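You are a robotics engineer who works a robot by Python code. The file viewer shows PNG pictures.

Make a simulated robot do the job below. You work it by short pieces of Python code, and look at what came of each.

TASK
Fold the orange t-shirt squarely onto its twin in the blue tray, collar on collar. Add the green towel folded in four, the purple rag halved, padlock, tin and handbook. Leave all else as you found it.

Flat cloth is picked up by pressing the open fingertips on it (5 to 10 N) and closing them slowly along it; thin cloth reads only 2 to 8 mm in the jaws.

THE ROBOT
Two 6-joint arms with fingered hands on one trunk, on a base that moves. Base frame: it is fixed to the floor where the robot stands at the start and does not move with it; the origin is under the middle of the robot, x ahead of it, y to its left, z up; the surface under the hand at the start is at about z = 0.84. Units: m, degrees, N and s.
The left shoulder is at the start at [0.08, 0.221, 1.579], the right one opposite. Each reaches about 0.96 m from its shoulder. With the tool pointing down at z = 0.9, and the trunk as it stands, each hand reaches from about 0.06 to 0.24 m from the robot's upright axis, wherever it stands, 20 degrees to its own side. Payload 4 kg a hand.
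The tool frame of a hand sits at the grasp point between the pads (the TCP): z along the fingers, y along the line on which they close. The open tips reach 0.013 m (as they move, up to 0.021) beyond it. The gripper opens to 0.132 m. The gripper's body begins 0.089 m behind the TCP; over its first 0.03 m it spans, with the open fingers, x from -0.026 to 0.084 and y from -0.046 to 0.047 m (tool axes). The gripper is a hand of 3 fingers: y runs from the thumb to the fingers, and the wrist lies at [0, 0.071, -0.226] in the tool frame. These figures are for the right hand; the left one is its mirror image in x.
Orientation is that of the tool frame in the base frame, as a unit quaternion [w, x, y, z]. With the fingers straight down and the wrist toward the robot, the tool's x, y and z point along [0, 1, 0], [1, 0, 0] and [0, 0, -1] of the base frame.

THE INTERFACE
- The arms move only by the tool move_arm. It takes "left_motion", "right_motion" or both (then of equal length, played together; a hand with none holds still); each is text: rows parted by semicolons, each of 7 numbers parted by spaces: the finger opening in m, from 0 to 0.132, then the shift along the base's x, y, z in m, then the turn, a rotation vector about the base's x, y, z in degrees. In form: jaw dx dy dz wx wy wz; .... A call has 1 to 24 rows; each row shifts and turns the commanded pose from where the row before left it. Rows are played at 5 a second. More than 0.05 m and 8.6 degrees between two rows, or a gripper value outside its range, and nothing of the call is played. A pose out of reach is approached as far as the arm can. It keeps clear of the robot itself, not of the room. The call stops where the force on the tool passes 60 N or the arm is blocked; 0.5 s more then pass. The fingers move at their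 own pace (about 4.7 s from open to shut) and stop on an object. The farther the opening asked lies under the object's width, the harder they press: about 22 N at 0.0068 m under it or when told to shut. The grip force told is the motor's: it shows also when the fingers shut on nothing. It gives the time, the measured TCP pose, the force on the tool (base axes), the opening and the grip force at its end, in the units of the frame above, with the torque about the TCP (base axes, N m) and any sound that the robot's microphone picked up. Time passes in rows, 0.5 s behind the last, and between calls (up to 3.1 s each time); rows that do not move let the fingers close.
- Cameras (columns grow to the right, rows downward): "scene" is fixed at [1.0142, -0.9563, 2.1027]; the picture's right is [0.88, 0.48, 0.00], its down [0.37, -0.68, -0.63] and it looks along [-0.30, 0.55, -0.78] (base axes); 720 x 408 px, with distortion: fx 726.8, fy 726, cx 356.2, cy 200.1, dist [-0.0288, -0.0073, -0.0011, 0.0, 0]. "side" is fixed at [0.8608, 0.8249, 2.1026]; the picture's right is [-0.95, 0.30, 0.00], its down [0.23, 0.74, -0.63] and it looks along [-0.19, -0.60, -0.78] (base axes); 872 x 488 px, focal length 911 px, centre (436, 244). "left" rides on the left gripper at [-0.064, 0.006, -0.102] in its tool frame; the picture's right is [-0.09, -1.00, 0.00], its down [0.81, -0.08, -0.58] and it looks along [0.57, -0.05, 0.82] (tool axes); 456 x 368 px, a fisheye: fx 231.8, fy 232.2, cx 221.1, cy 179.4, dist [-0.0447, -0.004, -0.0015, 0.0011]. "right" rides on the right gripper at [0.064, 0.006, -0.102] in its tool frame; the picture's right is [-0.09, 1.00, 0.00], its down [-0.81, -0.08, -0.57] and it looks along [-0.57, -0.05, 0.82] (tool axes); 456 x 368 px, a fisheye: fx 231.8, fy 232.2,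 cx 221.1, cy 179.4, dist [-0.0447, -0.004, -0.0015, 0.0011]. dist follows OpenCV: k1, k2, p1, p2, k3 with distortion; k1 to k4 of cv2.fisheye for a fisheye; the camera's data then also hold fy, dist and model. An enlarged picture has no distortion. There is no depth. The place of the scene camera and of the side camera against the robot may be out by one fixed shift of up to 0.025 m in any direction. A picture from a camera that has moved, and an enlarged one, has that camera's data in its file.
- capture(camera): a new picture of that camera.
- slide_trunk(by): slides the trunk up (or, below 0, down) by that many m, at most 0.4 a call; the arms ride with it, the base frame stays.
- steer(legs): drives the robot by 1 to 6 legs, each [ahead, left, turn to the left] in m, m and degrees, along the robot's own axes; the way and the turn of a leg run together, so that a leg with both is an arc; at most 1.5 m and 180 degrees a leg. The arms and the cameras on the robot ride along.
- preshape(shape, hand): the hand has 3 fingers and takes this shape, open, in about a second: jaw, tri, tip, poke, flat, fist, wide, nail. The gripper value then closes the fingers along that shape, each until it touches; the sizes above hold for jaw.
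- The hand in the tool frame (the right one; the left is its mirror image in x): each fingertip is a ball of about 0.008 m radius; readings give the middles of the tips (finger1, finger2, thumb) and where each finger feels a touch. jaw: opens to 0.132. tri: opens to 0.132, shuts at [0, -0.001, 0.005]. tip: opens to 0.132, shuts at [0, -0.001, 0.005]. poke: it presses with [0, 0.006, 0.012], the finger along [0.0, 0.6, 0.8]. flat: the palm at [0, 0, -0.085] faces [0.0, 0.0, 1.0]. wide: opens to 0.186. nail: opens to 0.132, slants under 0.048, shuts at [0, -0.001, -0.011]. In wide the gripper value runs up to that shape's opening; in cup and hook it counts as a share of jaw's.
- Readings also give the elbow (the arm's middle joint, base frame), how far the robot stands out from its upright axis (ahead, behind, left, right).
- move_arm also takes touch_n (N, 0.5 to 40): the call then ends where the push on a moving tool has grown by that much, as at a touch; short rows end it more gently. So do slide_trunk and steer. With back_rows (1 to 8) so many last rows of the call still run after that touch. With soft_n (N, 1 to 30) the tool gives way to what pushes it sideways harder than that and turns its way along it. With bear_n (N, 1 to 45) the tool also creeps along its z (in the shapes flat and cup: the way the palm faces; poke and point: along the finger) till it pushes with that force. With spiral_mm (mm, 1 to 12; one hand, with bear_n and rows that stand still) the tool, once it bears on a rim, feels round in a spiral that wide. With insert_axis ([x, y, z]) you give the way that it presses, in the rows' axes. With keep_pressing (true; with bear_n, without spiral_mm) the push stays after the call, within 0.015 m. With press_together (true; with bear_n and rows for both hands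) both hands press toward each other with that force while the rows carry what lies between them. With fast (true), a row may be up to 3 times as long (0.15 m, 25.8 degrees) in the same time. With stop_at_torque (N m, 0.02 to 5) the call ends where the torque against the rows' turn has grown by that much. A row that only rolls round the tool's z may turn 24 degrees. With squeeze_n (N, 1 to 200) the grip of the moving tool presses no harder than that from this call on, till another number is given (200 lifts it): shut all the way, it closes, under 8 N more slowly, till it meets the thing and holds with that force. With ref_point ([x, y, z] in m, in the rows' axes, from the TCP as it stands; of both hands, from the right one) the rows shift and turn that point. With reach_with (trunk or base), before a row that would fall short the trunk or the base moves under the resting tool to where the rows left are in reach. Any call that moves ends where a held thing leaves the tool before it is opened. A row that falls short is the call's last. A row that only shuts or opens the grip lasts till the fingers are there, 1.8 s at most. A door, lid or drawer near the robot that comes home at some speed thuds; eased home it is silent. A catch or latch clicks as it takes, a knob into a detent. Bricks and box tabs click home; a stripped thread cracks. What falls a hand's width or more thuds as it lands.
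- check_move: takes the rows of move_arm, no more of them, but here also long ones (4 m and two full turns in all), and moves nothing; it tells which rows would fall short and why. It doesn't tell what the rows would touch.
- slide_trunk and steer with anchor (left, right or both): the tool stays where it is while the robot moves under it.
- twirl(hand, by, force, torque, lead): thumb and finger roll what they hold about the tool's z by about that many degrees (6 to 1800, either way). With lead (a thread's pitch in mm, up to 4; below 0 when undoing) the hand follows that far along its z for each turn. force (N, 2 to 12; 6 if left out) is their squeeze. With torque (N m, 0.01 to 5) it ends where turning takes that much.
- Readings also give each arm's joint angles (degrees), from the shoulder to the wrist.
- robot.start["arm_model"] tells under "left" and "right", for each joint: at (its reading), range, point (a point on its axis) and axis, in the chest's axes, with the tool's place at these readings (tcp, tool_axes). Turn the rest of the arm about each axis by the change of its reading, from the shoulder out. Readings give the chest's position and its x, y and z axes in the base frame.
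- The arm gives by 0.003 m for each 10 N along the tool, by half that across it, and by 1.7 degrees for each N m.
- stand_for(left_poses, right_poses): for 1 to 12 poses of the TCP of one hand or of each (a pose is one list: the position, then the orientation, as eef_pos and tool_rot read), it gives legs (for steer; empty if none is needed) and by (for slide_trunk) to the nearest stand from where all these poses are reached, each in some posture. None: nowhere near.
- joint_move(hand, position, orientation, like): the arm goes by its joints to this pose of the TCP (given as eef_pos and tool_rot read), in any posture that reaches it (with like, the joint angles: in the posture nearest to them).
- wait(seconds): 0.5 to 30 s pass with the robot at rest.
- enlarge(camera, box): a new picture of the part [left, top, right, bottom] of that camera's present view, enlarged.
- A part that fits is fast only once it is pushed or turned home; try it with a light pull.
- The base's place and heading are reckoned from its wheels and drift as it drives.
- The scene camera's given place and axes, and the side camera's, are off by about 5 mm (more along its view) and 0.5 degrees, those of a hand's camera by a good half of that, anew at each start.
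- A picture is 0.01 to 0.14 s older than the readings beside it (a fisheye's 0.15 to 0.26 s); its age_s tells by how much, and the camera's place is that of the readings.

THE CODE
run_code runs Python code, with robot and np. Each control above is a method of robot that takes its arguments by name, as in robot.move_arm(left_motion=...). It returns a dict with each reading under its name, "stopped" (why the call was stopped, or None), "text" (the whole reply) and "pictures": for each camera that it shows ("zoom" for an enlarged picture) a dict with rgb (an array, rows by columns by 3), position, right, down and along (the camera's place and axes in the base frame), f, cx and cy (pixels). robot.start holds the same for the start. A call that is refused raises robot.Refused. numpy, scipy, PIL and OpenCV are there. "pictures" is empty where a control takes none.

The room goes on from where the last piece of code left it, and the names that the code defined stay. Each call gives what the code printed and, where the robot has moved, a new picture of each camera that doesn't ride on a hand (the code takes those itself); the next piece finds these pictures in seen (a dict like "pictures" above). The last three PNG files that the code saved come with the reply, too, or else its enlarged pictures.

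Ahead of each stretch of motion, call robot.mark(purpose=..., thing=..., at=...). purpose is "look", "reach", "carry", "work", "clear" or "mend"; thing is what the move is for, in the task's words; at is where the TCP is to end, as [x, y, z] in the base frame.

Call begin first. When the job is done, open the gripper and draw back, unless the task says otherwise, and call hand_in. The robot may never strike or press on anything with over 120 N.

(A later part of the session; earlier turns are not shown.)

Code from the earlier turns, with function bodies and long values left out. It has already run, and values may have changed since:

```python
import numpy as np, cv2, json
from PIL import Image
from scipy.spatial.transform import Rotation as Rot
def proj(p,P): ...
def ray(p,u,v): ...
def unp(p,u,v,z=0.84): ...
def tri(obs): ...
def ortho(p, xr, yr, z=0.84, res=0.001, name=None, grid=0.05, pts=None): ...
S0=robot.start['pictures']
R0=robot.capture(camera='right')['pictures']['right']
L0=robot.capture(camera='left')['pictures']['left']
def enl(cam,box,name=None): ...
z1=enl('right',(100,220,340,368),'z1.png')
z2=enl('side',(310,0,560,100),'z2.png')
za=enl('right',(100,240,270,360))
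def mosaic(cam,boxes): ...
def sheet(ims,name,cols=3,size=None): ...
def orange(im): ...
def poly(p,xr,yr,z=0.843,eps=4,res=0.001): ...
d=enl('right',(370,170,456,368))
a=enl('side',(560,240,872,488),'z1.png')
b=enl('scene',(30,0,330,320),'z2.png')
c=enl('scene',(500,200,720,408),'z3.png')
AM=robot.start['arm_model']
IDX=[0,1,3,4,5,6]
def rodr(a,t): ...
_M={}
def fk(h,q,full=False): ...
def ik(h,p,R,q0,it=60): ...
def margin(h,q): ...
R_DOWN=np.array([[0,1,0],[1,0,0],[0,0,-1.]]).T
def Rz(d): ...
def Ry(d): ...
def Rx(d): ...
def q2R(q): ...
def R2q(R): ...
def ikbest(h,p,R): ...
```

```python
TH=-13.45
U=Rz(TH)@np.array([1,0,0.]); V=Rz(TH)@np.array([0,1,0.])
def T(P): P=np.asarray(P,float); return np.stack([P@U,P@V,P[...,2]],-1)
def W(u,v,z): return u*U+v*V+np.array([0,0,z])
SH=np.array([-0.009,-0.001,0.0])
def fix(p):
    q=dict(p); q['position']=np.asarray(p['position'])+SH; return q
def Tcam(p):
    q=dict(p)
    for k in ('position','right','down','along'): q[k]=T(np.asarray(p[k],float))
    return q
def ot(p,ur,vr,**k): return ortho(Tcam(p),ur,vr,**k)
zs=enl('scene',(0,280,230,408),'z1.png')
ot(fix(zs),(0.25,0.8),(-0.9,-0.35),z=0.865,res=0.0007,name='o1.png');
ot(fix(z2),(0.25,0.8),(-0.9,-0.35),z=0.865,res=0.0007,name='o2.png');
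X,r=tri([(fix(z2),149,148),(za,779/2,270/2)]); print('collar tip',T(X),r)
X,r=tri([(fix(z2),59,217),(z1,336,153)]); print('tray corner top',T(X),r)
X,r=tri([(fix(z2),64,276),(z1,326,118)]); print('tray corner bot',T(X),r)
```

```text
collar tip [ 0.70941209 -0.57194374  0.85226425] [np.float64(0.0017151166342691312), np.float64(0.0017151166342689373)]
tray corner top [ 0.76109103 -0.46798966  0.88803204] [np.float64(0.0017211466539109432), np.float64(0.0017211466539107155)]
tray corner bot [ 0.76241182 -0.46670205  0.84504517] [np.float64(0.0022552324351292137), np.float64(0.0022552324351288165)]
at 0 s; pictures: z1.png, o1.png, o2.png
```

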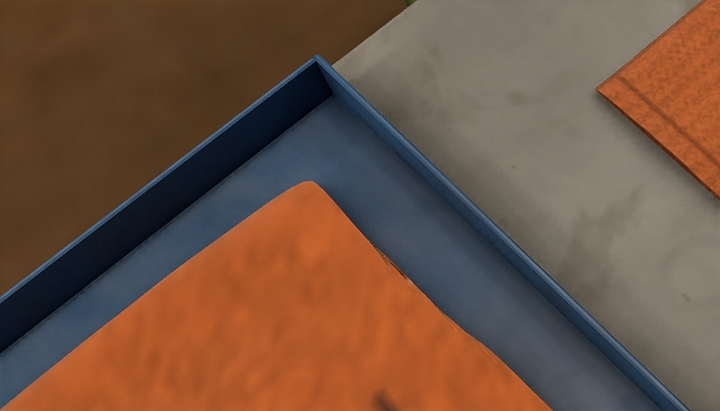

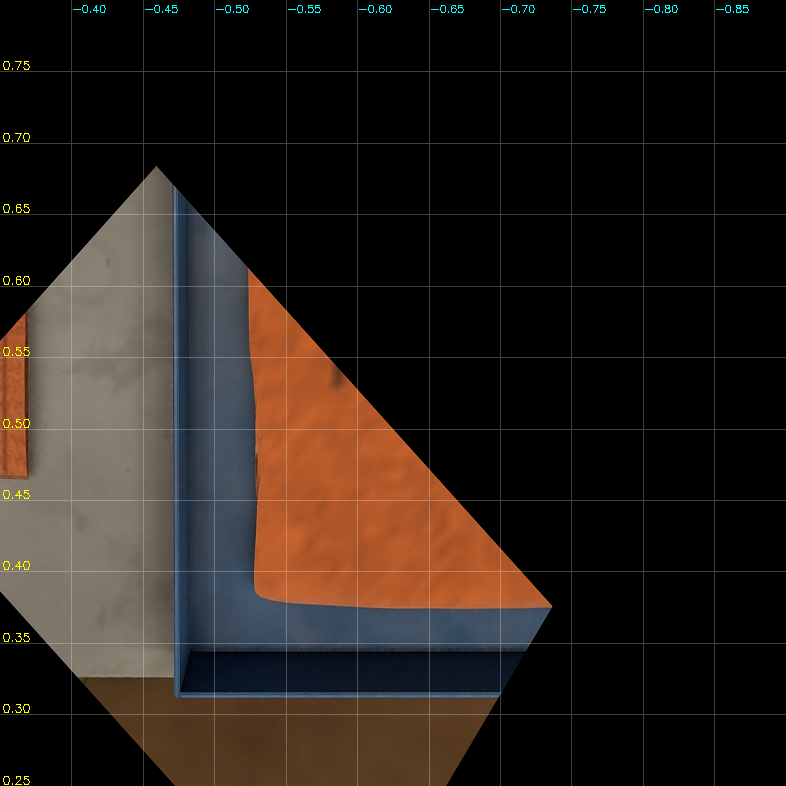

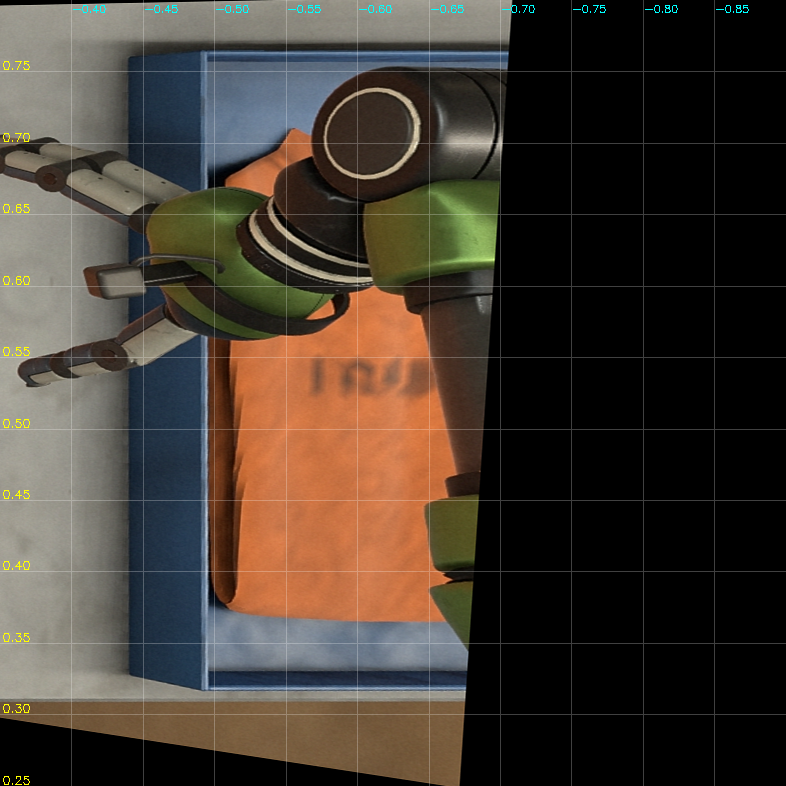

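```python
UC=0.699; HW=0.133
def Rhand(h,yaw,tilt=0,roll=0):
    # in table frame. yaw>0 = wrist outward for either hand; tilt>0 = fingers point away from robot; roll about u
    s=1 if h=='left' else -1
    return Rx(roll)@Ry(-tilt)@Rz(s*yaw)@R_DOWN
def pose(h,u,v,z,yaw,tilt=0,roll=0): return W(u,v,z), Rz(TH)@Rhand(h,yaw,tilt,roll)
def pl(p): return list(map(float,p[0]))+list(map(float,R2q(p[1])))
print(robot.stand_for(left_poses=[pl(pose('left',1.035,0.16,0.85,100)),pl(pose('left',0.63,0.16,0.87,100,30))],right_poses=[pl(pose('right',0.92,-0.32,0.85,100)),pl(pose('right',0.745,-0.32,0.87,100,30))]))
def feas(h,base,cz,u,v,z,yaw,tilt=0,roll=0,hd=0):
    p=Rz(-hd)@np.array([u-base[0],v-base[1],z-cz]); q=ikbest(h,p,Rz(-hd)@Rhand(h,yaw,tilt,roll))
    return None if q is None else (round(margin(h,q)),np.round(q[IDX]).astype(int).tolist())
for base in [(0.22,-0.06),(0.27,-0.06)]:
  for cz in (1.45,1.38,1.3):
    print(base,cz)
    for yaw,t in [(90,0),(90,15),(120,0),(120,10),(135,0)]:
        print('  ',yaw,t,feas('left',base,cz,1.035,0.16,0.85,yaw,t),feas('right',base,cz,0.92,-0.32,0.85,yaw,t),feas('left',base,cz,0.63,0.16,0.87,yaw,40),feas('left',base,cz,0.83,0.16,1.03,yaw,25))
```

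```text
{'stopped': None, 'text': 'legs: None\nby: None', 'legs': None, 'by': None, 'pictures': {}}
(0.22, -0.06) 1.45
   90 0 None None (33, [20, -27, 114, 53, -74, 45]) (16, [9, 14, 105, 44, -99, 87])
   90 15 None (37, [11, 35, 44, 43, -78, 65]) (33, [20, -27, 114, 53, -74, 45]) (16, [9, 14, 105, 44, -99, 87])
   120 0 None (33, [10, 41, 35, 41, -67, 97]) (35, [20, -31, 112, 69, -57, 58]) (36, [8, 9, 110, 41, -79, 111])
   120 10 None (49, [10, 31, 51, 44, -64, 93]) (35, [20, -31, 112, 69, -57, 58]) (36, [8, 9, 110, 41, -79, 111])
   135 0 None (42, [9, 36, 44, 37, -60, 113]) (33, [18, -33, 111, 77, -45, 63]) (35, [7, 6, 112, 35, -70, 124])
(0.22, -0.06) 1.38
   90 0 None (24, [10, 47, 37, 39, -91, 78]) (21, [20, -28, 126, 51, -81, 55]) (8, [9, 19, 111, 46, -107, 95])
   90 15 None (27, [11, 32, 61, 42, -88, 74]) (21, [20, -28, 126, 51, -81, 55]) (8, [9, 19, 111, 46, -107, 95])
   120 0 None (37, [10, 37, 55, 38, -78, 107]) (22, [20, -33, 125, 63, -61, 69]) (27, [8, 14, 117, 40, -88, 118])
   120 10 None (41, [10, 29, 66, 41, -74, 102]) (22, [20, -33, 125, 63, -61, 69]) (27, [8, 14, 117, 40, -88, 118])
   135 0 None (44, [9, 33, 61, 33, -71, 122]) (23, [18, -35, 124, 67, -49, 77]) (28, [7, 11, 119, 33, -79, 131])
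(0.22, -0.06) 1.3
   90 0 None (12, [10, 45, 54, 41, -103, 88]) (9, [20, -26, 138, 50, -90, 66]) None
   90 15 None (17, [11, 33, 73, 42, -98, 83]) (9, [20, -26, 138, 50, -90, 66]) None
   120 0 None (26, [10, 37, 67, 37, -89, 115]) (9, [20, -32, 138, 57, -68, 82]) (17, [8, 22, 121, 40, -98, 126])
   120 10 (31, [5, 55, 33, 41, -65, 101]) (31, [10, 30, 77, 39, -84, 111]) (9, [20, -32, 138, 57, -68, 82]) (17, [8, 22, 121, 40, -98, 126])
   135 0 None (33, [9, 34, 72, 32, -82, 129]) (9, [18, -35, 138, 58, -55, 92]) (24, [7, 20, 123, 33, -90, 138])
(0.27, -0.06) 1.45
   90 0 None (26, [11, 37, 43, 39, -89, 75]) (29, [26, -34, 118, 54, -77, 39]) (14, [10, 7, 115, 45, -101, 88])
   90 15 None (31, [12, 24, 62, 42, -84, 69]) (29, [26, -34, 118, 54, -77, 39]) (14, [10, 7, 115, 45, -101, 88])
   120 0 None (41, [11, 28, 58, 39, -74, 102]) (28, [28, -38, 115, 71, -63, 50]) (28, [9, 2, 119, 41, -81, 111])
   120 10 None (46, [11, 21, 67, 43, -69, 97]) (28, [28, -38, 115, 71, -63, 50]) (28, [9, 2, 119, 41, -81, 111])
   135 0 None (49, [10, 25, 63, 35, -66, 117]) (27, [26, -39, 114, 80, -52, 56]) (26, [8, -1, 121, 36, -71, 124])
(0.27, -0.06) 1.38
   90 0 None (15, [11, 34, 59, 40, -100, 84]) (17, [26, -36, 130, 53, -84, 48]) (5, [10, 13, 121, 47, -110, 97])
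   90 15 (32, [6, 48, 34, 43, -76, 70]) (22, [12, 23, 75, 42, -93, 77]) (17, [26, -36, 130, 53, -84, 48]) (5, [10, 13, 121, 47, -110, 97])
   120 0 None (31, [11, 27, 71, 38, -84, 110]) (19, [28, -40, 128, 66, -66, 61]) (22, [9, 7, 125, 41, -90, 119])
   120 10 (41, [6, 42, 43, 42, -64, 99]) (37, [11, 21, 79, 40, -78, 105]) (19, [28, -40, 128, 66, -66, 61]) (22, [9, 7, 125, 41, -90, 119])
   135 0 (29, [4, 50, 31, 35, -58, 118]) (39, [10, 24, 75, 33, -76, 124]) (20, [26, -42, 127, 72, -54, 68]) (19, [8, 5, 128, 34, -81, 131])
(0.27, -0.06) 1.3
   90 0 None (6, [11, 35, 71, 42, -109, 93]) (4, [26, -34, 143, 53, -92, 59]) None
   90 15 (27, [6, 45, 52, 41, -88, 80]) (13, [12, 25, 86, 43, -102, 86]) (4, [26, -34, 143, 53, -92, 59]) None
   120 0 (38, [5, 50, 43, 37, -77, 112]) (21, [11, 29, 81, 37, -94, 118]) (5, [28, -41, 142, 62, -72, 74]) (14, [9, 17, 130, 41, -101, 128])
   120 10 (40, [6, 41, 59, 38, -75, 109]) (27, [11, 23, 90, 39, -88, 113]) (5, [28, -41, 142, 62, -72, 74]) (14, [9, 17, 130, 41, -101, 128])
   135 0 (44, [4, 46, 51, 31, -71, 127]) (28, [10, 26, 85, 32, -87, 131]) (6, [26, -44, 141, 64, -59, 82]) (14, [8, 14, 133, 34, -93, 139])
at 0 s; pictures: scene, side
```

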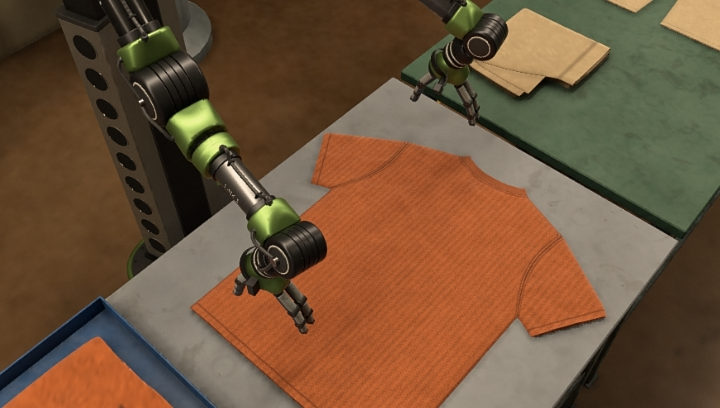

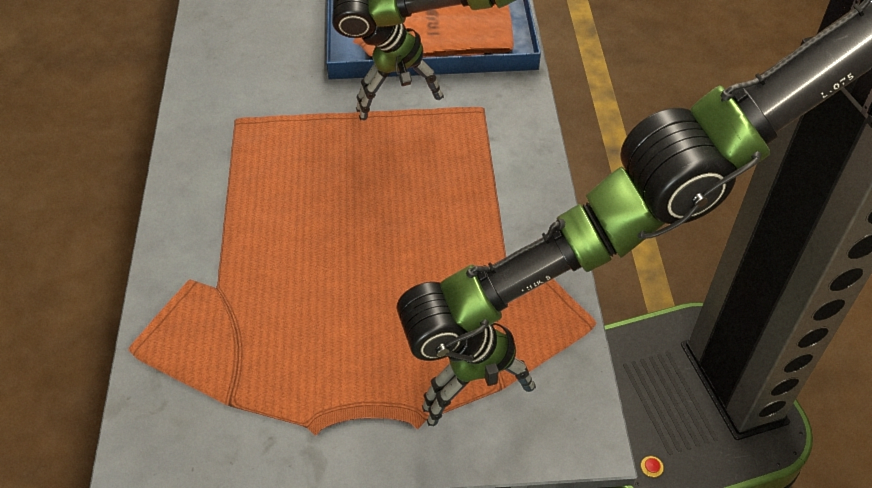

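```python
for u in (0.75,0.8,0.85,0.9,0.95,1.0,1.035,1.08):
    r=robot.stand_for(left_poses=[pl(pose('left',u,0.16,0.85,125,5))])
    print(u,r['legs'],r['by'])
for u in (0.85,0.92,1.0):
    r=robot.stand_for(right_poses=[pl(pose('right',u,-0.32,0.85,125,5))])
    print('R',u,r['legs'],r['by'])
```

```text
0.75 [[0.15, 0.0, 0.0]] -0.3
0.8 [[0.225, -0.075, 0.0]] -0.2
0.85 [[0.225, -0.075, 0.0]] -0.3
0.9 [[0.3, 0.0, 0.0]] -0.3
0.95 [[0.3, -0.075, 0.0]] -0.4
1.0 [[0.3, -0.15, 0.0], [0.0, 0.0, -15.0]] -0.3
1.035 [[0.3, -0.15, 0.0], [0.0, 0.0, -15.0]] -0.4
1.08 [[0.3, -0.075, 0.0], [0.0, 0.0, -30.0]] -0.4
R 0.85 [[0.15, -0.15, 0.0]] -0.2
R 0.92 [[0.225, -0.15, 0.0]] -0.2
R 1.0 [[0.3, -0.075, 0.0]] -0.3
at 0 s; pictures: scene, side
```

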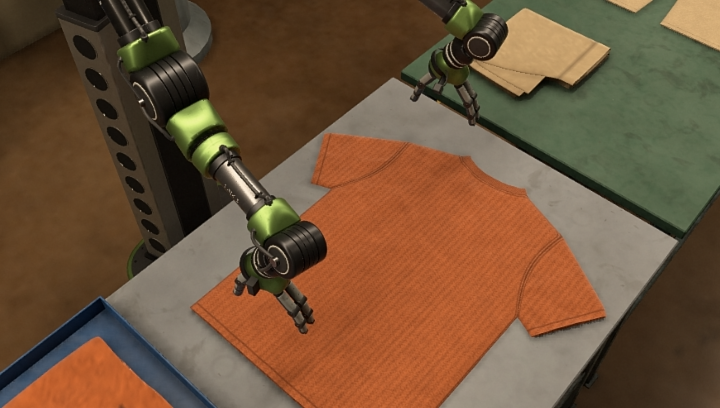

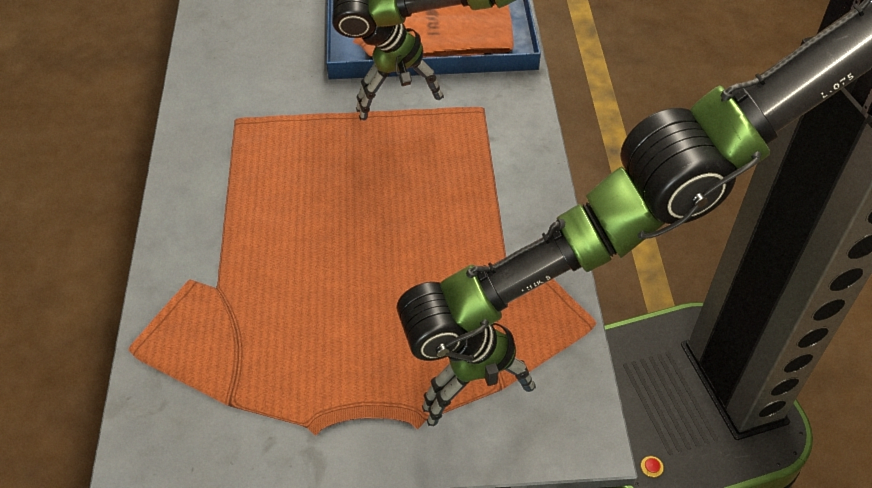

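```python
from scipy.interpolate import CubicSpline, PchipInterpolator
from scipy.spatial.transform import Slerp, RotationSpline
ST={k:v for k,v in robot.start.items() if k not in('pictures',)}
RT=Rz(TH)
def upd(r,show=True):
    for k,v in r.items():
        if k not in('pictures','text'): ST[k]=v
    if show: stat(r)
    return r
def cur(h): return T(np.array(ST[h+'_eef_pos'])), RT.T@q2R(ST[h+'_tool_rot'])
def base():
    x,y,a=ST['robot x, y, heading']; p=T(np.array([x,y,0])); return p[0],p[1],a-TH
def stat(r=None):
    if r is not None and r.get('stopped'): print('STOPPED:',r['stopped'])
    if r is not None:
        for l in r.get('text','').split('\n'):
            if any(w in l.lower() for w in('sound','heard','short','touch','click','thud','slip','left the')): print('   >',l)
    for h in('left','right'):
        p,R=cur(h)
        print(h[0].upper(),np.round(p,4),'y',np.round(R[:,1],2),'z',np.round(R[:,2],2),'w',ST[h+'_width'],'g',ST[h+'_gripper_force'],'F',np.round(T(np.array(ST[h+'_contact_force'])),1),'q',np.round(np.array(ST[h+'_joint angles'])[IDX]).astype(int))
    print('base',np.round(base(),3),'chest z',ST['chest position'][2],'t',ST['t'])
JAW={'left':0.132,'right':0.132}
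def rows_from(h,seq,start=None):
    p,R=start if start is not None else cur(h); out=[]
    for (pp,RR,j) in seq:
        d=RT@(np.asarray(pp)-p); w=np.degrees(RT@Rot.from_matrix(RR@R.T).as_rotvec())
        out.append([j,*d,*w]); p,R=np.asarray(pp),RR
    return out
def txt(rows): return '; '.join(' '.join(f'{x:.5f}' for x in r) for r in rows)
def curve(h,wps,start=None):
    # wps: list of (pos,R,jaw[,s]); returns f(s), s in 0..1
    p0,R0_=start if start is not None else cur(h)
    P=[p0]+[np.asarray(w[0],float) for w in wps]; Rs=[R0_]+[w[1] for w in wps]; J=[JAW[h]]+[w[2] for w in wps]
    if all(len(w)>3 for w in wps): s=np.array([0]+[w[3] for w in wps],float)
    else:
        d=[max(np.linalg.norm(P[i+1]-P[i])/0.05,np.degrees(Rot.from_matrix(Rs[i+1]@Rs[i].T).magnitude())/8.6,1e-3) for i in range(len(wps))]
        s=np.r_[0,np.cumsum(d)]
    s=s/s[-1]
    fp=PchipInterpolator(s,np.array(P)) if len(P)>2 else (lambda t:P[0]+(P[1]-P[0])*t)
    fr=Slerp(s,Rot.from_matrix(np.array(Rs)))
    return lambda t:(fp(t),fr(min(max(t,0),1)).as_matrix(),float(np.interp(t,s,J)))
def ease(n,r=2.0):
    k=np.arange(n)+0.5; w=np.minimum(1,np.minimum(k/r,(n-k)/r)) if r>0 else np.ones(n)
    return np.cumsum(w)/w.sum()
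def plan(L=None,R=None,step=0.045,ang=8.2,nmin=1,r=2.0):
    fs={h:(f if callable(f) else curve(h,f)) for h,f in(('left',L),('right',R)) if f is not None}
    for n in range(nmin,120):
        seq={h:[f(t) for t in ease(n,r)] for h,f in fs.items()}
        rows={h:np.array(rows_from(h,seq[h])) for h in fs}
        if all(np.linalg.norm(x[:,1:4],axis=1).max()<=step and np.linalg.norm(x[:,4:7],axis=1).max()<=ang for x in rows.values()): break
    return seq,rows
def simul(seq,b=None,cz=None,verbose=True,q0=None):
    b=b or base(); cz=cz or ST['chest position'][2]; ok=True; out={}
    for h,sq in seq.items():
        q=np.array(ST[h+'_joint angles'],float) if q0 is None else q0[h]; mm=99;me=0;mj=0
        for (p,R,j) in sq:
            pc=Rz(-b[2])@(np.asarray(p)-np.array([b[0],b[1],cz])); q2,e=ik(h,pc,Rz(-b[2])@R,q)
            mj=max(mj,np.abs(q2-q).max()); q=q2; mm=min(mm,margin(h,q)); me=max(me,e)
        out[h]=q; ok&=me<2e-3
        if verbose: print(f'  sim {h}: n={len(sq)} margin {mm:.0f} err {me:.4f} maxstep {mj:.0f} end',np.round(q[IDX]).astype(int))
    return ok,out
def play(rows,show=True,**kw):
    n=len(next(iter(rows.values()))); r=None
    k=int(np.ceil(n/24)); cuts=np.linspace(0,n,k+1).round().astype(int)
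    for a,b in zip(cuts[:-1],cuts[1:]):
        r=robot.move_arm(**{h+'_motion':txt(x[a:b]) for h,x in rows.items()},**kw); upd(r,False)
        for h,x in rows.items(): JAW[h]=float(x[b-1][0])
        if r.get('stopped'): break
    if show: stat(r)
    return r
def chk(rows):
    print(robot.check_move(**{h+'_motion':txt(x[:24]) for h,x in rows.items()})['text'])
def go(L=None,R=None,step=0.045,ang=8.2,nmin=1,r=2.0,force=False,**kw):
    seq,rows=plan(L,R,step,ang,nmin,r); ok,_=simul(seq)
    if not ok and not force: raise RuntimeError('model says not reachable')
    return play(rows,**kw)
def mark(purpose,thing,p): robot.mark(purpose=purpose,thing=thing,at=[round(float(x),3) for x in W(*p)])
def leg_to(u,v,hd):
    b=base(); d=Rz(-b[2])@np.array([u-b[0],v-b[1],0]); th=np.radians(hd-b[2])
    if abs(th)>1e-4:
        Vm=np.array([[np.sin(th),-(1-np.cos(th))],[1-np.cos(th),np.sin(th)]])/th; d=np.linalg.solve(Vm,d[:2])
    return [float(d[0]),float(d[1]),float(hd-b[2])]
def cap(c): return robot.capture(camera=c)['pictures'][c]
stat()
for b in [(0.15,-0.08),(0.19,-0.08)]:
  for cz in (1.58,1.5,1.44):
    print(b,cz)
    print('  L',feas('left',b,cz,0.366,0.147,0.85,121,10),feas('left',b,cz,0.56,0.147,1.0,121,-10),feas('left',b,cz,0.74,0.147,0.87,121,-25))
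    print('  R',feas('right',b,cz,0.476,-0.31,0.85,95,10),feas('right',b,cz,0.56,-0.29,0.91,100,-5),feas('right',b,cz,0.63,-0.29,0.87,110,-25))
```

```text
L [0.5339 0.3543 0.9368] y [ 0.97  0.23 -0.  ] z [-0. -0. -1.] w 0.1318 g 0.1 F [0. 0. 0.] q [   0   46   19    0 -104    0]
R [ 0.6202 -0.2793  0.938 ] y [ 0.97  0.23 -0.  ] z [-0. -0. -1.] w 0.1318 g 0.1 F [0. 0. 0.] q [  20   33   42  -14 -113  -22]
base [ 0.000e+00 -3.000e-03  1.345e+01] chest z 1.5788 t 0.0
(0.15, -0.08) 1.58
  L (29, [46, -37, 99, 47, -75, 54]) (21, [11, -6, 106, 35, -94, 118]) None
  R (35, [21, -20, 91, 42, -80, 59]) (25, [10, -4, 89, 39, -90, 90]) (32, [7, 23, 45, 36, -83, 102])
(0.15, -0.08) 1.5
  L (24, [46, -42, 116, 46, -83, 62]) (10, [11, -3, 117, 37, -105, 126]) (28, [7, 40, 30, 34, -79, 113])
  R (26, [21, -24, 108, 42, -89, 68]) (15, [10, -5, 104, 40, -100, 99]) (18, [7, 17, 68, 36, -97, 112])
(0.15, -0.08) 1.44
  L (19, [45, -45, 128, 45, -89, 69]) (2, [11, 0, 124, 39, -113, 132]) (24, [7, 34, 51, 33, -91, 121])
  R (19, [21, -25, 119, 42, -96, 74]) (7, [10, -4, 112, 42, -108, 105]) (9, [7, 16, 80, 37, -106, 119])
(0.19, -0.08) 1.58
  L (27, [70, -39, 100, 38, -88, 37]) (21, [13, -12, 112, 35, -94, 116]) None
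  R (34, [26, -25, 95, 42, -81, 54]) (25, [11, -10, 95, 39, -90, 89]) (28, [7, 14, 58, 36, -87, 104])
(0.19, -0.08) 1.5
  L (19, [69, -46, 117, 39, -96, 44]) (9, [13, -9, 123, 37, -106, 124]) (29, [7, 28, 51, 33, -86, 117])
  R (24, [26, -29, 111, 41, -91, 63]) (14, [11, -11, 109, 40, -101, 97]) (15, [7, 10, 77, 36, -100, 113])
(0.19, -0.08) 1.44
  L (12, [69, -49, 128, 40, -103, 49]) None (19, [7, 26, 65, 33, -96, 124])
  R (17, [26, -31, 122, 42, -98, 69]) (7, [11, -10, 118, 42, -108, 104]) (7, [7, 9, 88, 38, -108, 120])
at 0 s; pictures: none, as the robot has not moved
```

```python
mark('reach','orange t-shirt',(0.366,0.147,0.85))
lg=leg_to(0.16,-0.08,0); print(lg)
r=upd(robot.steer(legs=[lg])); print(r['text'])
for c,p in r['pictures'].items(): print(c,p['position'],p['along'])
```

```text
[0.15027195890125414, -0.09493376024093945, -13.45]
L [0.7629 0.1448 0.9364] y [ 1.  0. -0.] z [-0.  0. -1.] w 0.1318 g 0.1 F [ 0.1  0.3 -0.4] q [   0   47   17    0 -104    0]
R [ 0.7002 -0.4915  0.9367] y [ 1.  0. -0.] z [-0.  0. -1.] w 0.1318 g 0.1 F [ 0.3 -0.1  0.4] q [  20   34   42  -14 -113  -22]
base [ 0.162 -0.073  0.15 ] chest z 1.5787 t 2.2
t: 2.2
left_eef_pos: [0.7757, -0.0366, 0.9364]
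left_tool_rot: [-0.002, 0.785, 0.62, 0.0]
left_contact_force: [0.2, 0.3, -0.4]
left_ft_torque: [-0.06, 0.02, 0.02]
left_width: 0.1318
left_gripper_force: 0.1
left_shape: jaw
left_fingertips: [[-0.0124, 0.0743, 0.0051], [0.0119, 0.0731, 0.0048], [-0.001, -0.0755, 0.0047]]
left_joint angles: [0.0, 46.9, 0.0, 16.7, 0.0, -103.6, 0.0]
left_elbow: [0.559, 0.017, 1.351]
right_eef_pos: [0.5667, -0.6409, 0.9367]
right_tool_rot: [-0.002, 0.785, 0.62, 0.0]
right_contact_force: [0.3, -0.2, 0.4]
right_ft_torque: [0.05, 0.03, 0.0]
right_width: 0.1318
right_gripper_force: 0.1
right_shape: jaw
right_fingertips: [[0.0117, 0.0743, 0.0057], [-0.0122, 0.0739, 0.0044], [-0.0001, -0.0754, 0.0046]]
right_joint angles: [20.3, 33.5, 0.0, 42.1, -14.0, -113.2, -21.5]
right_elbow: [0.364, -0.476, 1.287]
trunk travel left (down, up): [-0.831, 0.009]
robot x, y, heading: [0.1406, -0.1084, -13.3]
stands out: [0.73, 0.29, 0.29, 0.47]
chest position: [0.1446, -0.1148, 1.5787]
chest axes: [[0.973, -0.2308, -0.0047], [0.2309, 0.973, 0.0017], [0.0042, -0.0028, 1.0]]
at 2 s; pictures: scene, side
```

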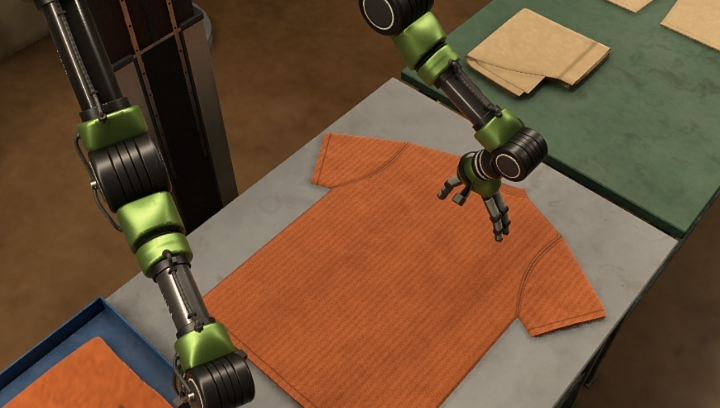

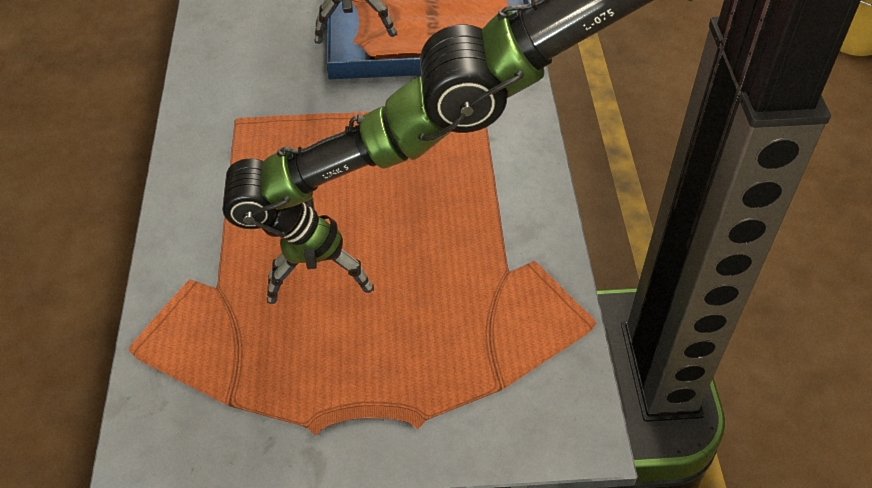

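```python
R1=cap('right'); L1=cap('left')
zr=enl('right',(100,170,340,360))
ot(L1,(0.3,1.1),(-0.1,0.6),z=0.845,name='o1.png');
ot(zr,(0.3,1.1),(-1.6,-0.4),z=0.858,name='o2.png');
SD=cap('side'); SC=cap('scene')
ot(fix(SD),(0.25,1.15),(-0.75,0.45),z=0.845,name='o3.png');
```

```text
at 2 s; pictures: o1.png, o2.png, o3.png
```

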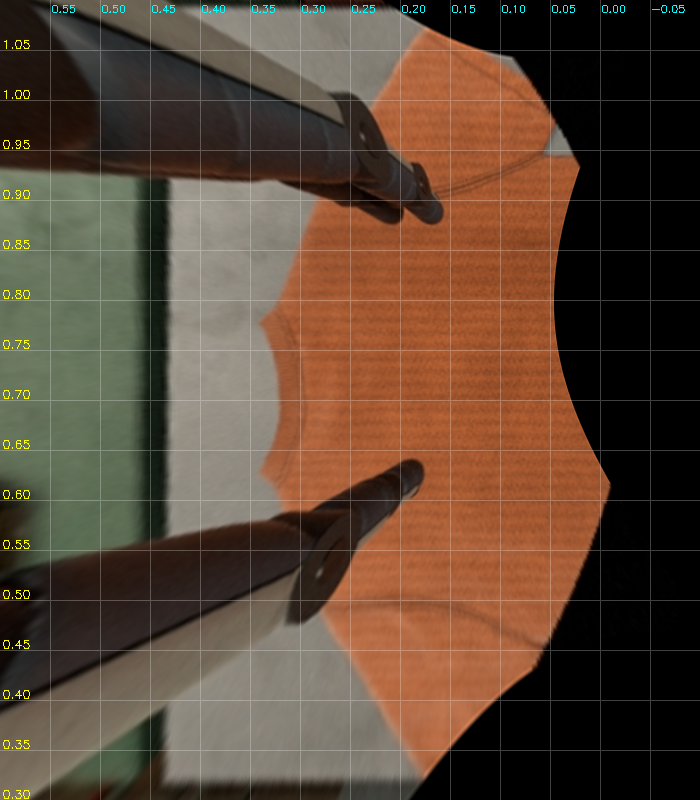

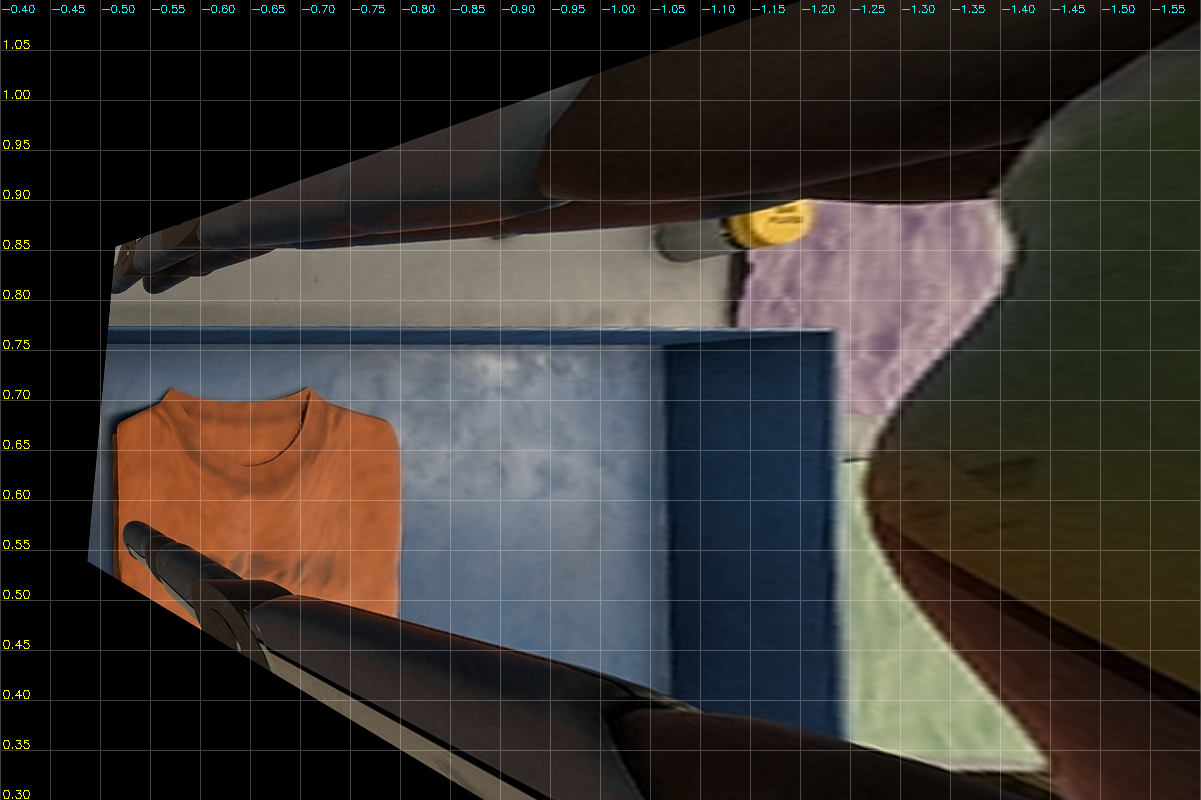

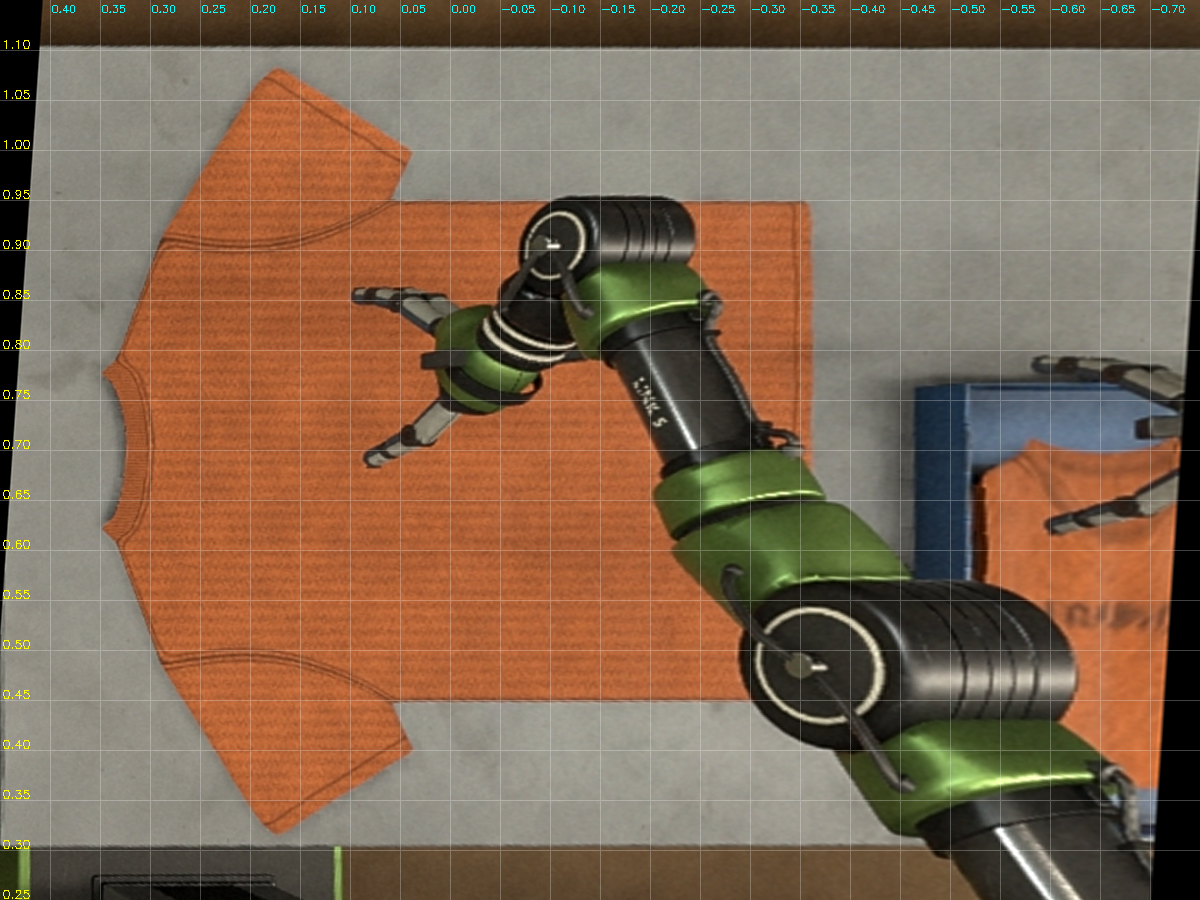

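```python
UC=0.700; HW=0.136
gL=np.array([0.369,0.146]); gR=np.array([0.478,-0.312])
L=[((0.56,0.16,0.975),Rhand('left',65,18),0.09),((*gL,0.975),Rhand('left',121,0),0.055)]
R=[((0.60,-0.41,0.975),Rhand('right',45,22),0.09),((*gR,0.975),Rhand('right',92,0),0.055)]
seq,rows=plan(L,R); print(simul(seq)); chk(rows)
```

```text
sim left: n=18 margin 1 err 1.4857 maxstep 215 end [ 106  123    3  -62   90 -171]
  sim right: n=18 margin 1 err 0.0559 maxstep 11 end [  21  -20  114   39 -105   78]
(np.False_, {'left': array([ 106.        ,  123.        ,    0.        ,    3.        ,
        -62.08078677,   90.45508968, -171.        ]), 'right': array([  20.93788131,  -19.63754655,    0.        ,  113.71882403,
         39.07130868, -105.28416097,   78.15264406])})
left hand would fall short: row 3, 4, 5, 6, 7, 8, 9, 10, 11, 12, 13, 14, 15, 16, 17, 18 (row 3: joint 5 at its end (1 is at the shoulder); short by 0.026 m and 8.0 degrees; the last pose is in reach with the trunk moved by -0.7 m; with reach_with the robot looks for a place from which the rows are in reach)
right hand would fall short: row 2, 3, 4, 5, 6, 7, 8, 9, 10, 11, 12, 13, 14, 15, 16, 17, 18 (row 2: joint 5 at its end (1 is at the shoulder); short by 0.009 m and 2.0 degrees; another posture of the arm reaches the last pose; with reach_with the robot looks for a place from which the rows are in reach)
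left fingertips at the last pose, as now bent (base frame): [[0.378, 0.133, 0.973], [0.355, 0.126, 0.973], [0.411, -0.013, 0.974]]
right fingertips at the last pose, as now bent (base frame): [[0.382, -0.487, 0.973], [0.359, -0.48, 0.973], [0.41, -0.34, 0.973]]
at 2 s; pictures: scene, side
```

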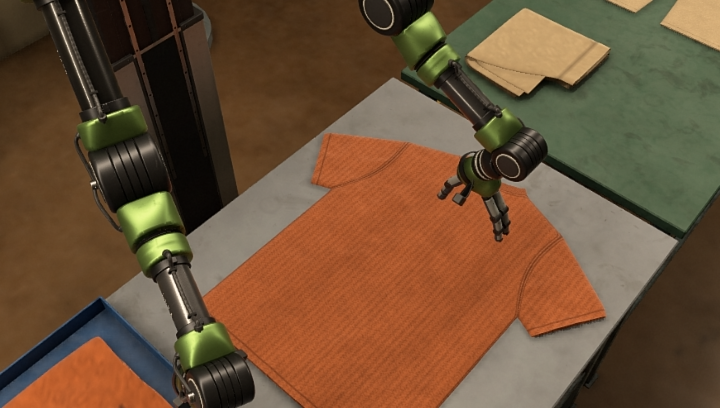

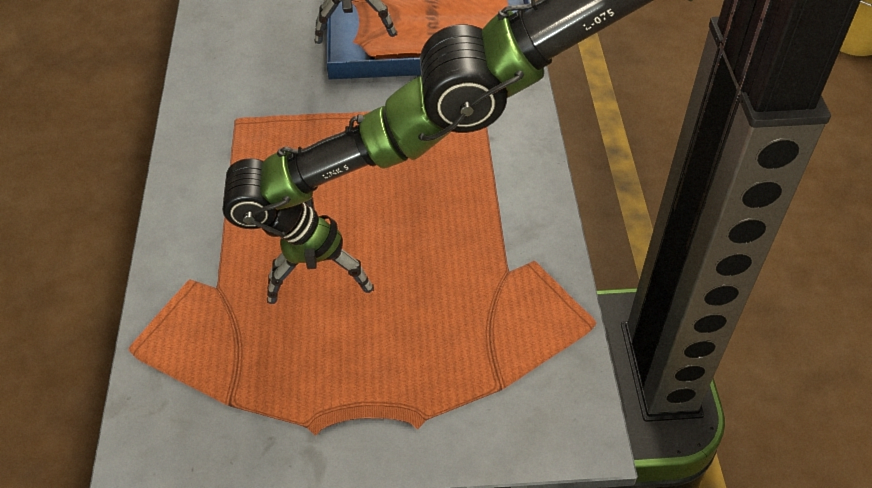

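```python
def simq(h,sq,b=None,cz=None,q0=None):
    b=b or base(); cz=cz or ST['chest position'][2]
    q=np.array(ST[h+'_joint angles'] if q0 is None else q0,float); ms=[]
    for (p,R,j) in sq:
        pc=Rz(-b[2])@(np.asarray(p)-np.array([b[0],b[1],cz])); q,e=ik(h,pc,Rz(-b[2])@R,q,it=25)
        if e>2e-3: return [-1]
        ms.append(margin(h,q))
    return ms
res={}
for h,g,yw,st in(('left',gL,121,cur('left')[0]),('right',gR,92,cur('right')[0])):
    best=[]
    for t1 in (15,25,35):
      for y1 in (10,25):
        for t2 in (10,20,30):
            a=st+(np.array([*g,0.975])-st)*0.2; a[2]=0.94; b_=st+(np.array([*g,0.975])-st)*0.6; b_[2]=0.95
            w=[(a,Rhand(h,y1,t1),0.11),(b_,Rhand(h,yw*0.65,t2),0.08),((*g,0.975),Rhand(h,yw,0),0.055)]
            seq,rows=plan(**{h[0].upper():w}); ms=simq(h,seq[h])
            best.append((round(min(ms[2:] or [-1])),len(seq[h]),t1,y1,t2,w))
    best.sort(key=lambda x:(-min(x[0],7),x[1])); res[h]=best[0]; print(h,[b[:5] for b in best[:6]])
```

```text
left [(5, 20, 35, 25, 10), (5, 20, 35, 25, 20), (5, 21, 35, 10, 10), (5, 21, 35, 10, 20), (5, 21, 35, 25, 30), (5, 22, 35, 10, 30)]
right [(5, 18, 35, 10, 20), (5, 18, 35, 10, 30), (4, 17, 35, 25, 20), (4, 17, 35, 25, 30), (3, 17, 25, 10, 20), (3, 17, 25, 10, 30)]
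at 2 s; pictures: none, as the robot has not moved
```

```python
seq,rows=plan(res['left'][5],res['right'][5]); ok,_=simul(seq)
t=robot.check_move(**{h+'_motion':txt(x) for h,x in rows.items()})['text']; print(t)
if ok and 'would fall short' not in t:
    mark('reach','orange t-shirt',(*gL,0.895))
    play(rows)
    upd(robot.slide_trunk(by=-0.08))
    R2=cap('right'); L2=cap('left')
    ot(L2,(0.15,0.65),(-0.1,0.4),z=0.841,res=0.0007,name='o1.png');
    ot(R2,(0.25,0.75),(-0.6,-0.1),z=0.841,res=0.0007,name='o2.png');
```

```text
sim left: n=20 margin 5 err 0.0001 maxstep 27 end [ 31 -42 126  40 -85  86]
  sim right: n=20 margin 3 err 0.0001 maxstep 12 end [  21  -20  114   39 -105   78]
left hand would fall short: row 16, 17, 18, 19, 20 (row 16: the arm would meet the robot's body; short by 0.007 m and 2.0 degrees; the last pose is in reach with the trunk moved by -0.7 m; with reach_with the robot looks for a place from which the rows are in reach)
left fingertips at the last pose, as now bent (base frame): [[0.378, 0.133, 0.973], [0.355, 0.126, 0.973], [0.412, -0.013, 0.974]]
right fingertips at the last pose, as now bent (base frame): [[0.382, -0.487, 0.972], [0.359, -0.48, 0.973], [0.41, -0.34, 0.973]]
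at 2 s; pictures: scene, side
```

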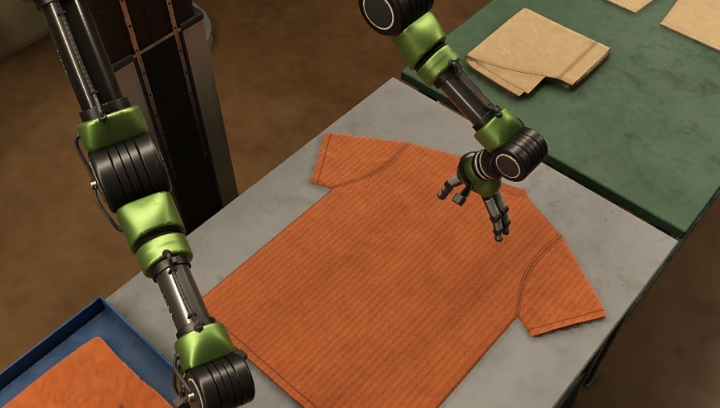

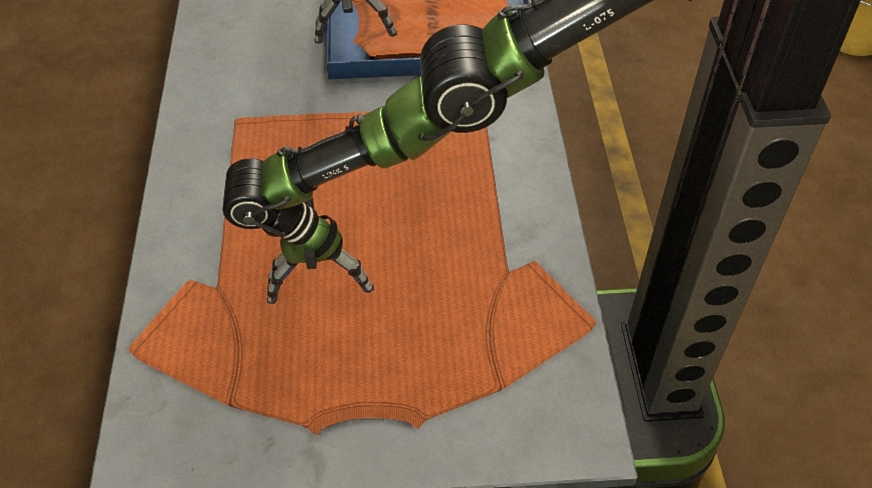

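```python
def ctest(L=None,R=None,n=None):
    rows={}
    for h,w in(('left',L),('right',R)):
        if w is None: continue
        rows[h]=rows_from(h,[(x[0],x[1],x[2]) for x in w])
    t=robot.check_move(**{h+'_motion':txt(x) for h,x in rows.items()})['text']
    return ' | '.join(l for l in t.split('\n') if 'fingertips' not in l)
pre=res['left'][5][:2]
for z in (0.85,0.89,0.93):
  for yw,tl in ((121,0),(105,0),(90,0),(121,-8),(140,0)):
    print(z,yw,tl,feas('left',base()[:2],1.579,*gL,z,yw,tl),ctest(L=pre+[((*gL,z),Rhand('left',yw,tl),0.05)])[:110])
```

```text
0.85 121 0 (31, [32, -35, 101, 42, -72, 74]) left hand would fall short: row 3 (row 3: the arm would meet the robot's body; short by 0.111 m and 26.0 degre
0.85 105 0 (33, [30, -33, 100, 39, -82, 64]) left hand would fall short: row 3 (row 3: the arm would meet the robot's body; short by 0.103 m and 16.0 degre
0.85 90 0 (25, [27, -30, 99, 35, -90, 56]) left hand would fall short: row 3 (row 3: the arm would meet the robot's body; short by 0.092 m and 8.0 degree
0.85 121 -8 (34, [25, -32, 100, 38, -74, 86]) left hand would fall short: row 3 (row 3: the arm would meet the robot's body; short by 0.084 m and 20.0 degre
0.85 140 0 (28, [29, -38, 102, 46, -57, 87]) left hand would fall short: row 3 (row 3: the arm would meet the robot's body; short by 0.118 m and 39.0 degre
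0.89 121 0 (28, [32, -38, 109, 41, -76, 78]) left hand would fall short: row 3 (row 3: the arm would meet the robot's body; short by 0.103 m and 27.0 degre
0.89 105 0 (28, [30, -35, 108, 38, -87, 68]) left hand would fall short: row 3 (row 3: the arm would meet the robot's body; short by 0.096 m and 16.0 degre
0.89 90 0 (20, [27, -33, 107, 35, -95, 59]) left hand would fall short: row 3 (row 3: the arm would meet the robot's body; short by 0.087 m and 8.0 degree
0.89 121 -8 (32, [25, -34, 108, 37, -79, 90]) left hand would fall short: row 3 (row 3: the arm would meet the robot's body; short by 0.081 m and 22.0 degre
0.89 140 0 (25, [29, -41, 110, 43, -61, 92]) left hand would fall short: row 3 (row 3: the arm would meet the robot's body; short by 0.109 m and 40.0 degre
0.93 121 0 (26, [31, -40, 117, 41, -81, 81]) left hand would fall short: row 3 (row 3: the arm would meet the robot's body; short by 0.099 m and 27.0 degre
0.93 105 0 (24, [30, -37, 116, 38, -91, 71]) left hand would fall short: row 3 (row 3: the arm would meet the robot's body; short by 0.093 m and 16.0 degre
0.93 90 0 (15, [27, -35, 115, 35, -100, 63]) left hand would fall short: row 3 (row 3: the arm would meet the robot's body; short by 0.084 m and 8.0 degree
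0.93 121 -8 (30, [25, -36, 116, 37, -84, 94]) left hand would fall short: row 3 (row 3: the arm would meet the robot's body; short by 0.079 m and 23.0 degre
0.93 140 0 (22, [29, -44, 118, 41, -65, 96]) left hand would fall short: row 3 (row 3: the arm would meet the robot's body; short by 0.104 m and 41.0 degre
at 2 s; pictures: scene, side
```

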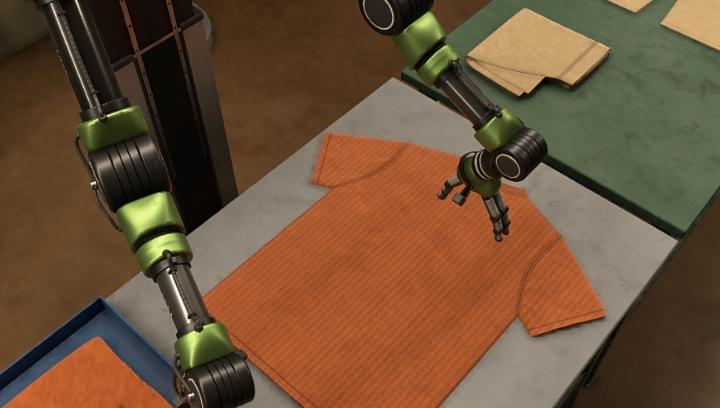

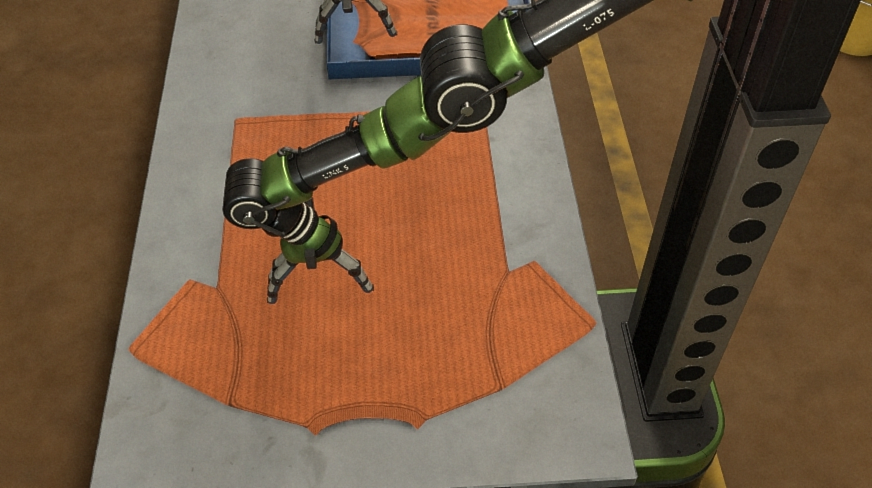

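```python
st=cur('left')[0]
def preL(yw,z):
    g=np.array([*gL,z]); a=st+(g-st)*0.2; a[2]=0.94; b_=st+(g-st)*0.6; b_[2]=max(z,0.92)
    return [(a,Rhand('left',yw*0.25,22),0.11),(b_,Rhand('left',yw*0.7,8),0.08)]
for z in (0.85,0.93,0.975):
  for yw,tl in ((-59,0),(-75,0),(-90,0),(-120,0),(-146,0)):
    print(z,yw,tl,feas('left',base()[:2],1.579,*gL,z,yw,tl),ctest(L=preL(yw,z)+[((*gL,z),Rhand('left',yw,tl),0.05)])[:110])
for yw in (-75,-90,-120):
    print(yw,feas('left',base()[:2],1.5,0.55,0.146,1.0,yw,-5),feas('left',base()[:2],1.5,0.74,0.146,0.87,yw,-25),feas('left',(0.27,-0.07),1.38,1.02,0.17,0.85,yw,0),feas('left',(0.27,-0.07),1.38,1.02,0.17,0.85,-135,0))
```

```text
0.85 -59 0 (12, [-21, -26, 96, -24, -103, -37]) every row is in reach
0.85 -75 0 (18, [-25, -28, 97, -29, -97, -46]) every row is in reach
0.85 -90 0 (24, [-29, -30, 99, -34, -91, -54]) every row is in reach
0.85 -120 0 (31, [-34, -35, 101, -42, -74, -71]) every row is in reach
0.85 -146 0 (27, [-30, -39, 102, -46, -54, -91]) every row is in reach
0.93 -59 0 (1, [-21, -30, 113, -26, -114, -42]) every row is in reach
0.93 -75 0 (7, [-25, -32, 114, -31, -108, -52]) every row is in reach
0.93 -90 0 (14, [-29, -34, 115, -35, -101, -61]) every row is in reach
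0.93 -120 0 (26, [-34, -40, 117, -40, -83, -79]) every row is in reach
0.93 -146 0 (22, [-30, -44, 119, -41, -62, -100]) every row is in reach
0.975 -59 0 None left hand would fall short: row 2, 3 (row 2: joint 5 at its end (1 is at the shoulder); short by 0.091 m and 1
0.975 -75 0 (1, [-25, -34, 122, -32, -114, -56]) left hand would fall short: row 2, 3 (row 2: joint 5 at its end (1 is at the shoulder); short by 0.054 m and 1
0.975 -90 0 (9, [-29, -36, 123, -36, -106, -65]) every row is in reach
0.975 -120 0 (21, [-34, -42, 126, -40, -88, -83]) every row is in reach
0.975 -146 0 (19, [-30, -47, 127, -39, -66, -104]) every row is in reach
-75 None None None (40, [-3, 44, 42, -33, -61, -122])
-90 None None None (40, [-3, 44, 42, -33, -61, -122])
-120 (13, [-12, -10, 123, -38, -102, -121]) (33, [-6, 36, 38, -34, -82, -114]) (30, [-4, 49, 32, -39, -67, -105]) (40, [-3, 44, 42, -33, -61, -122])
at 2 s; pictures: scene, side
```

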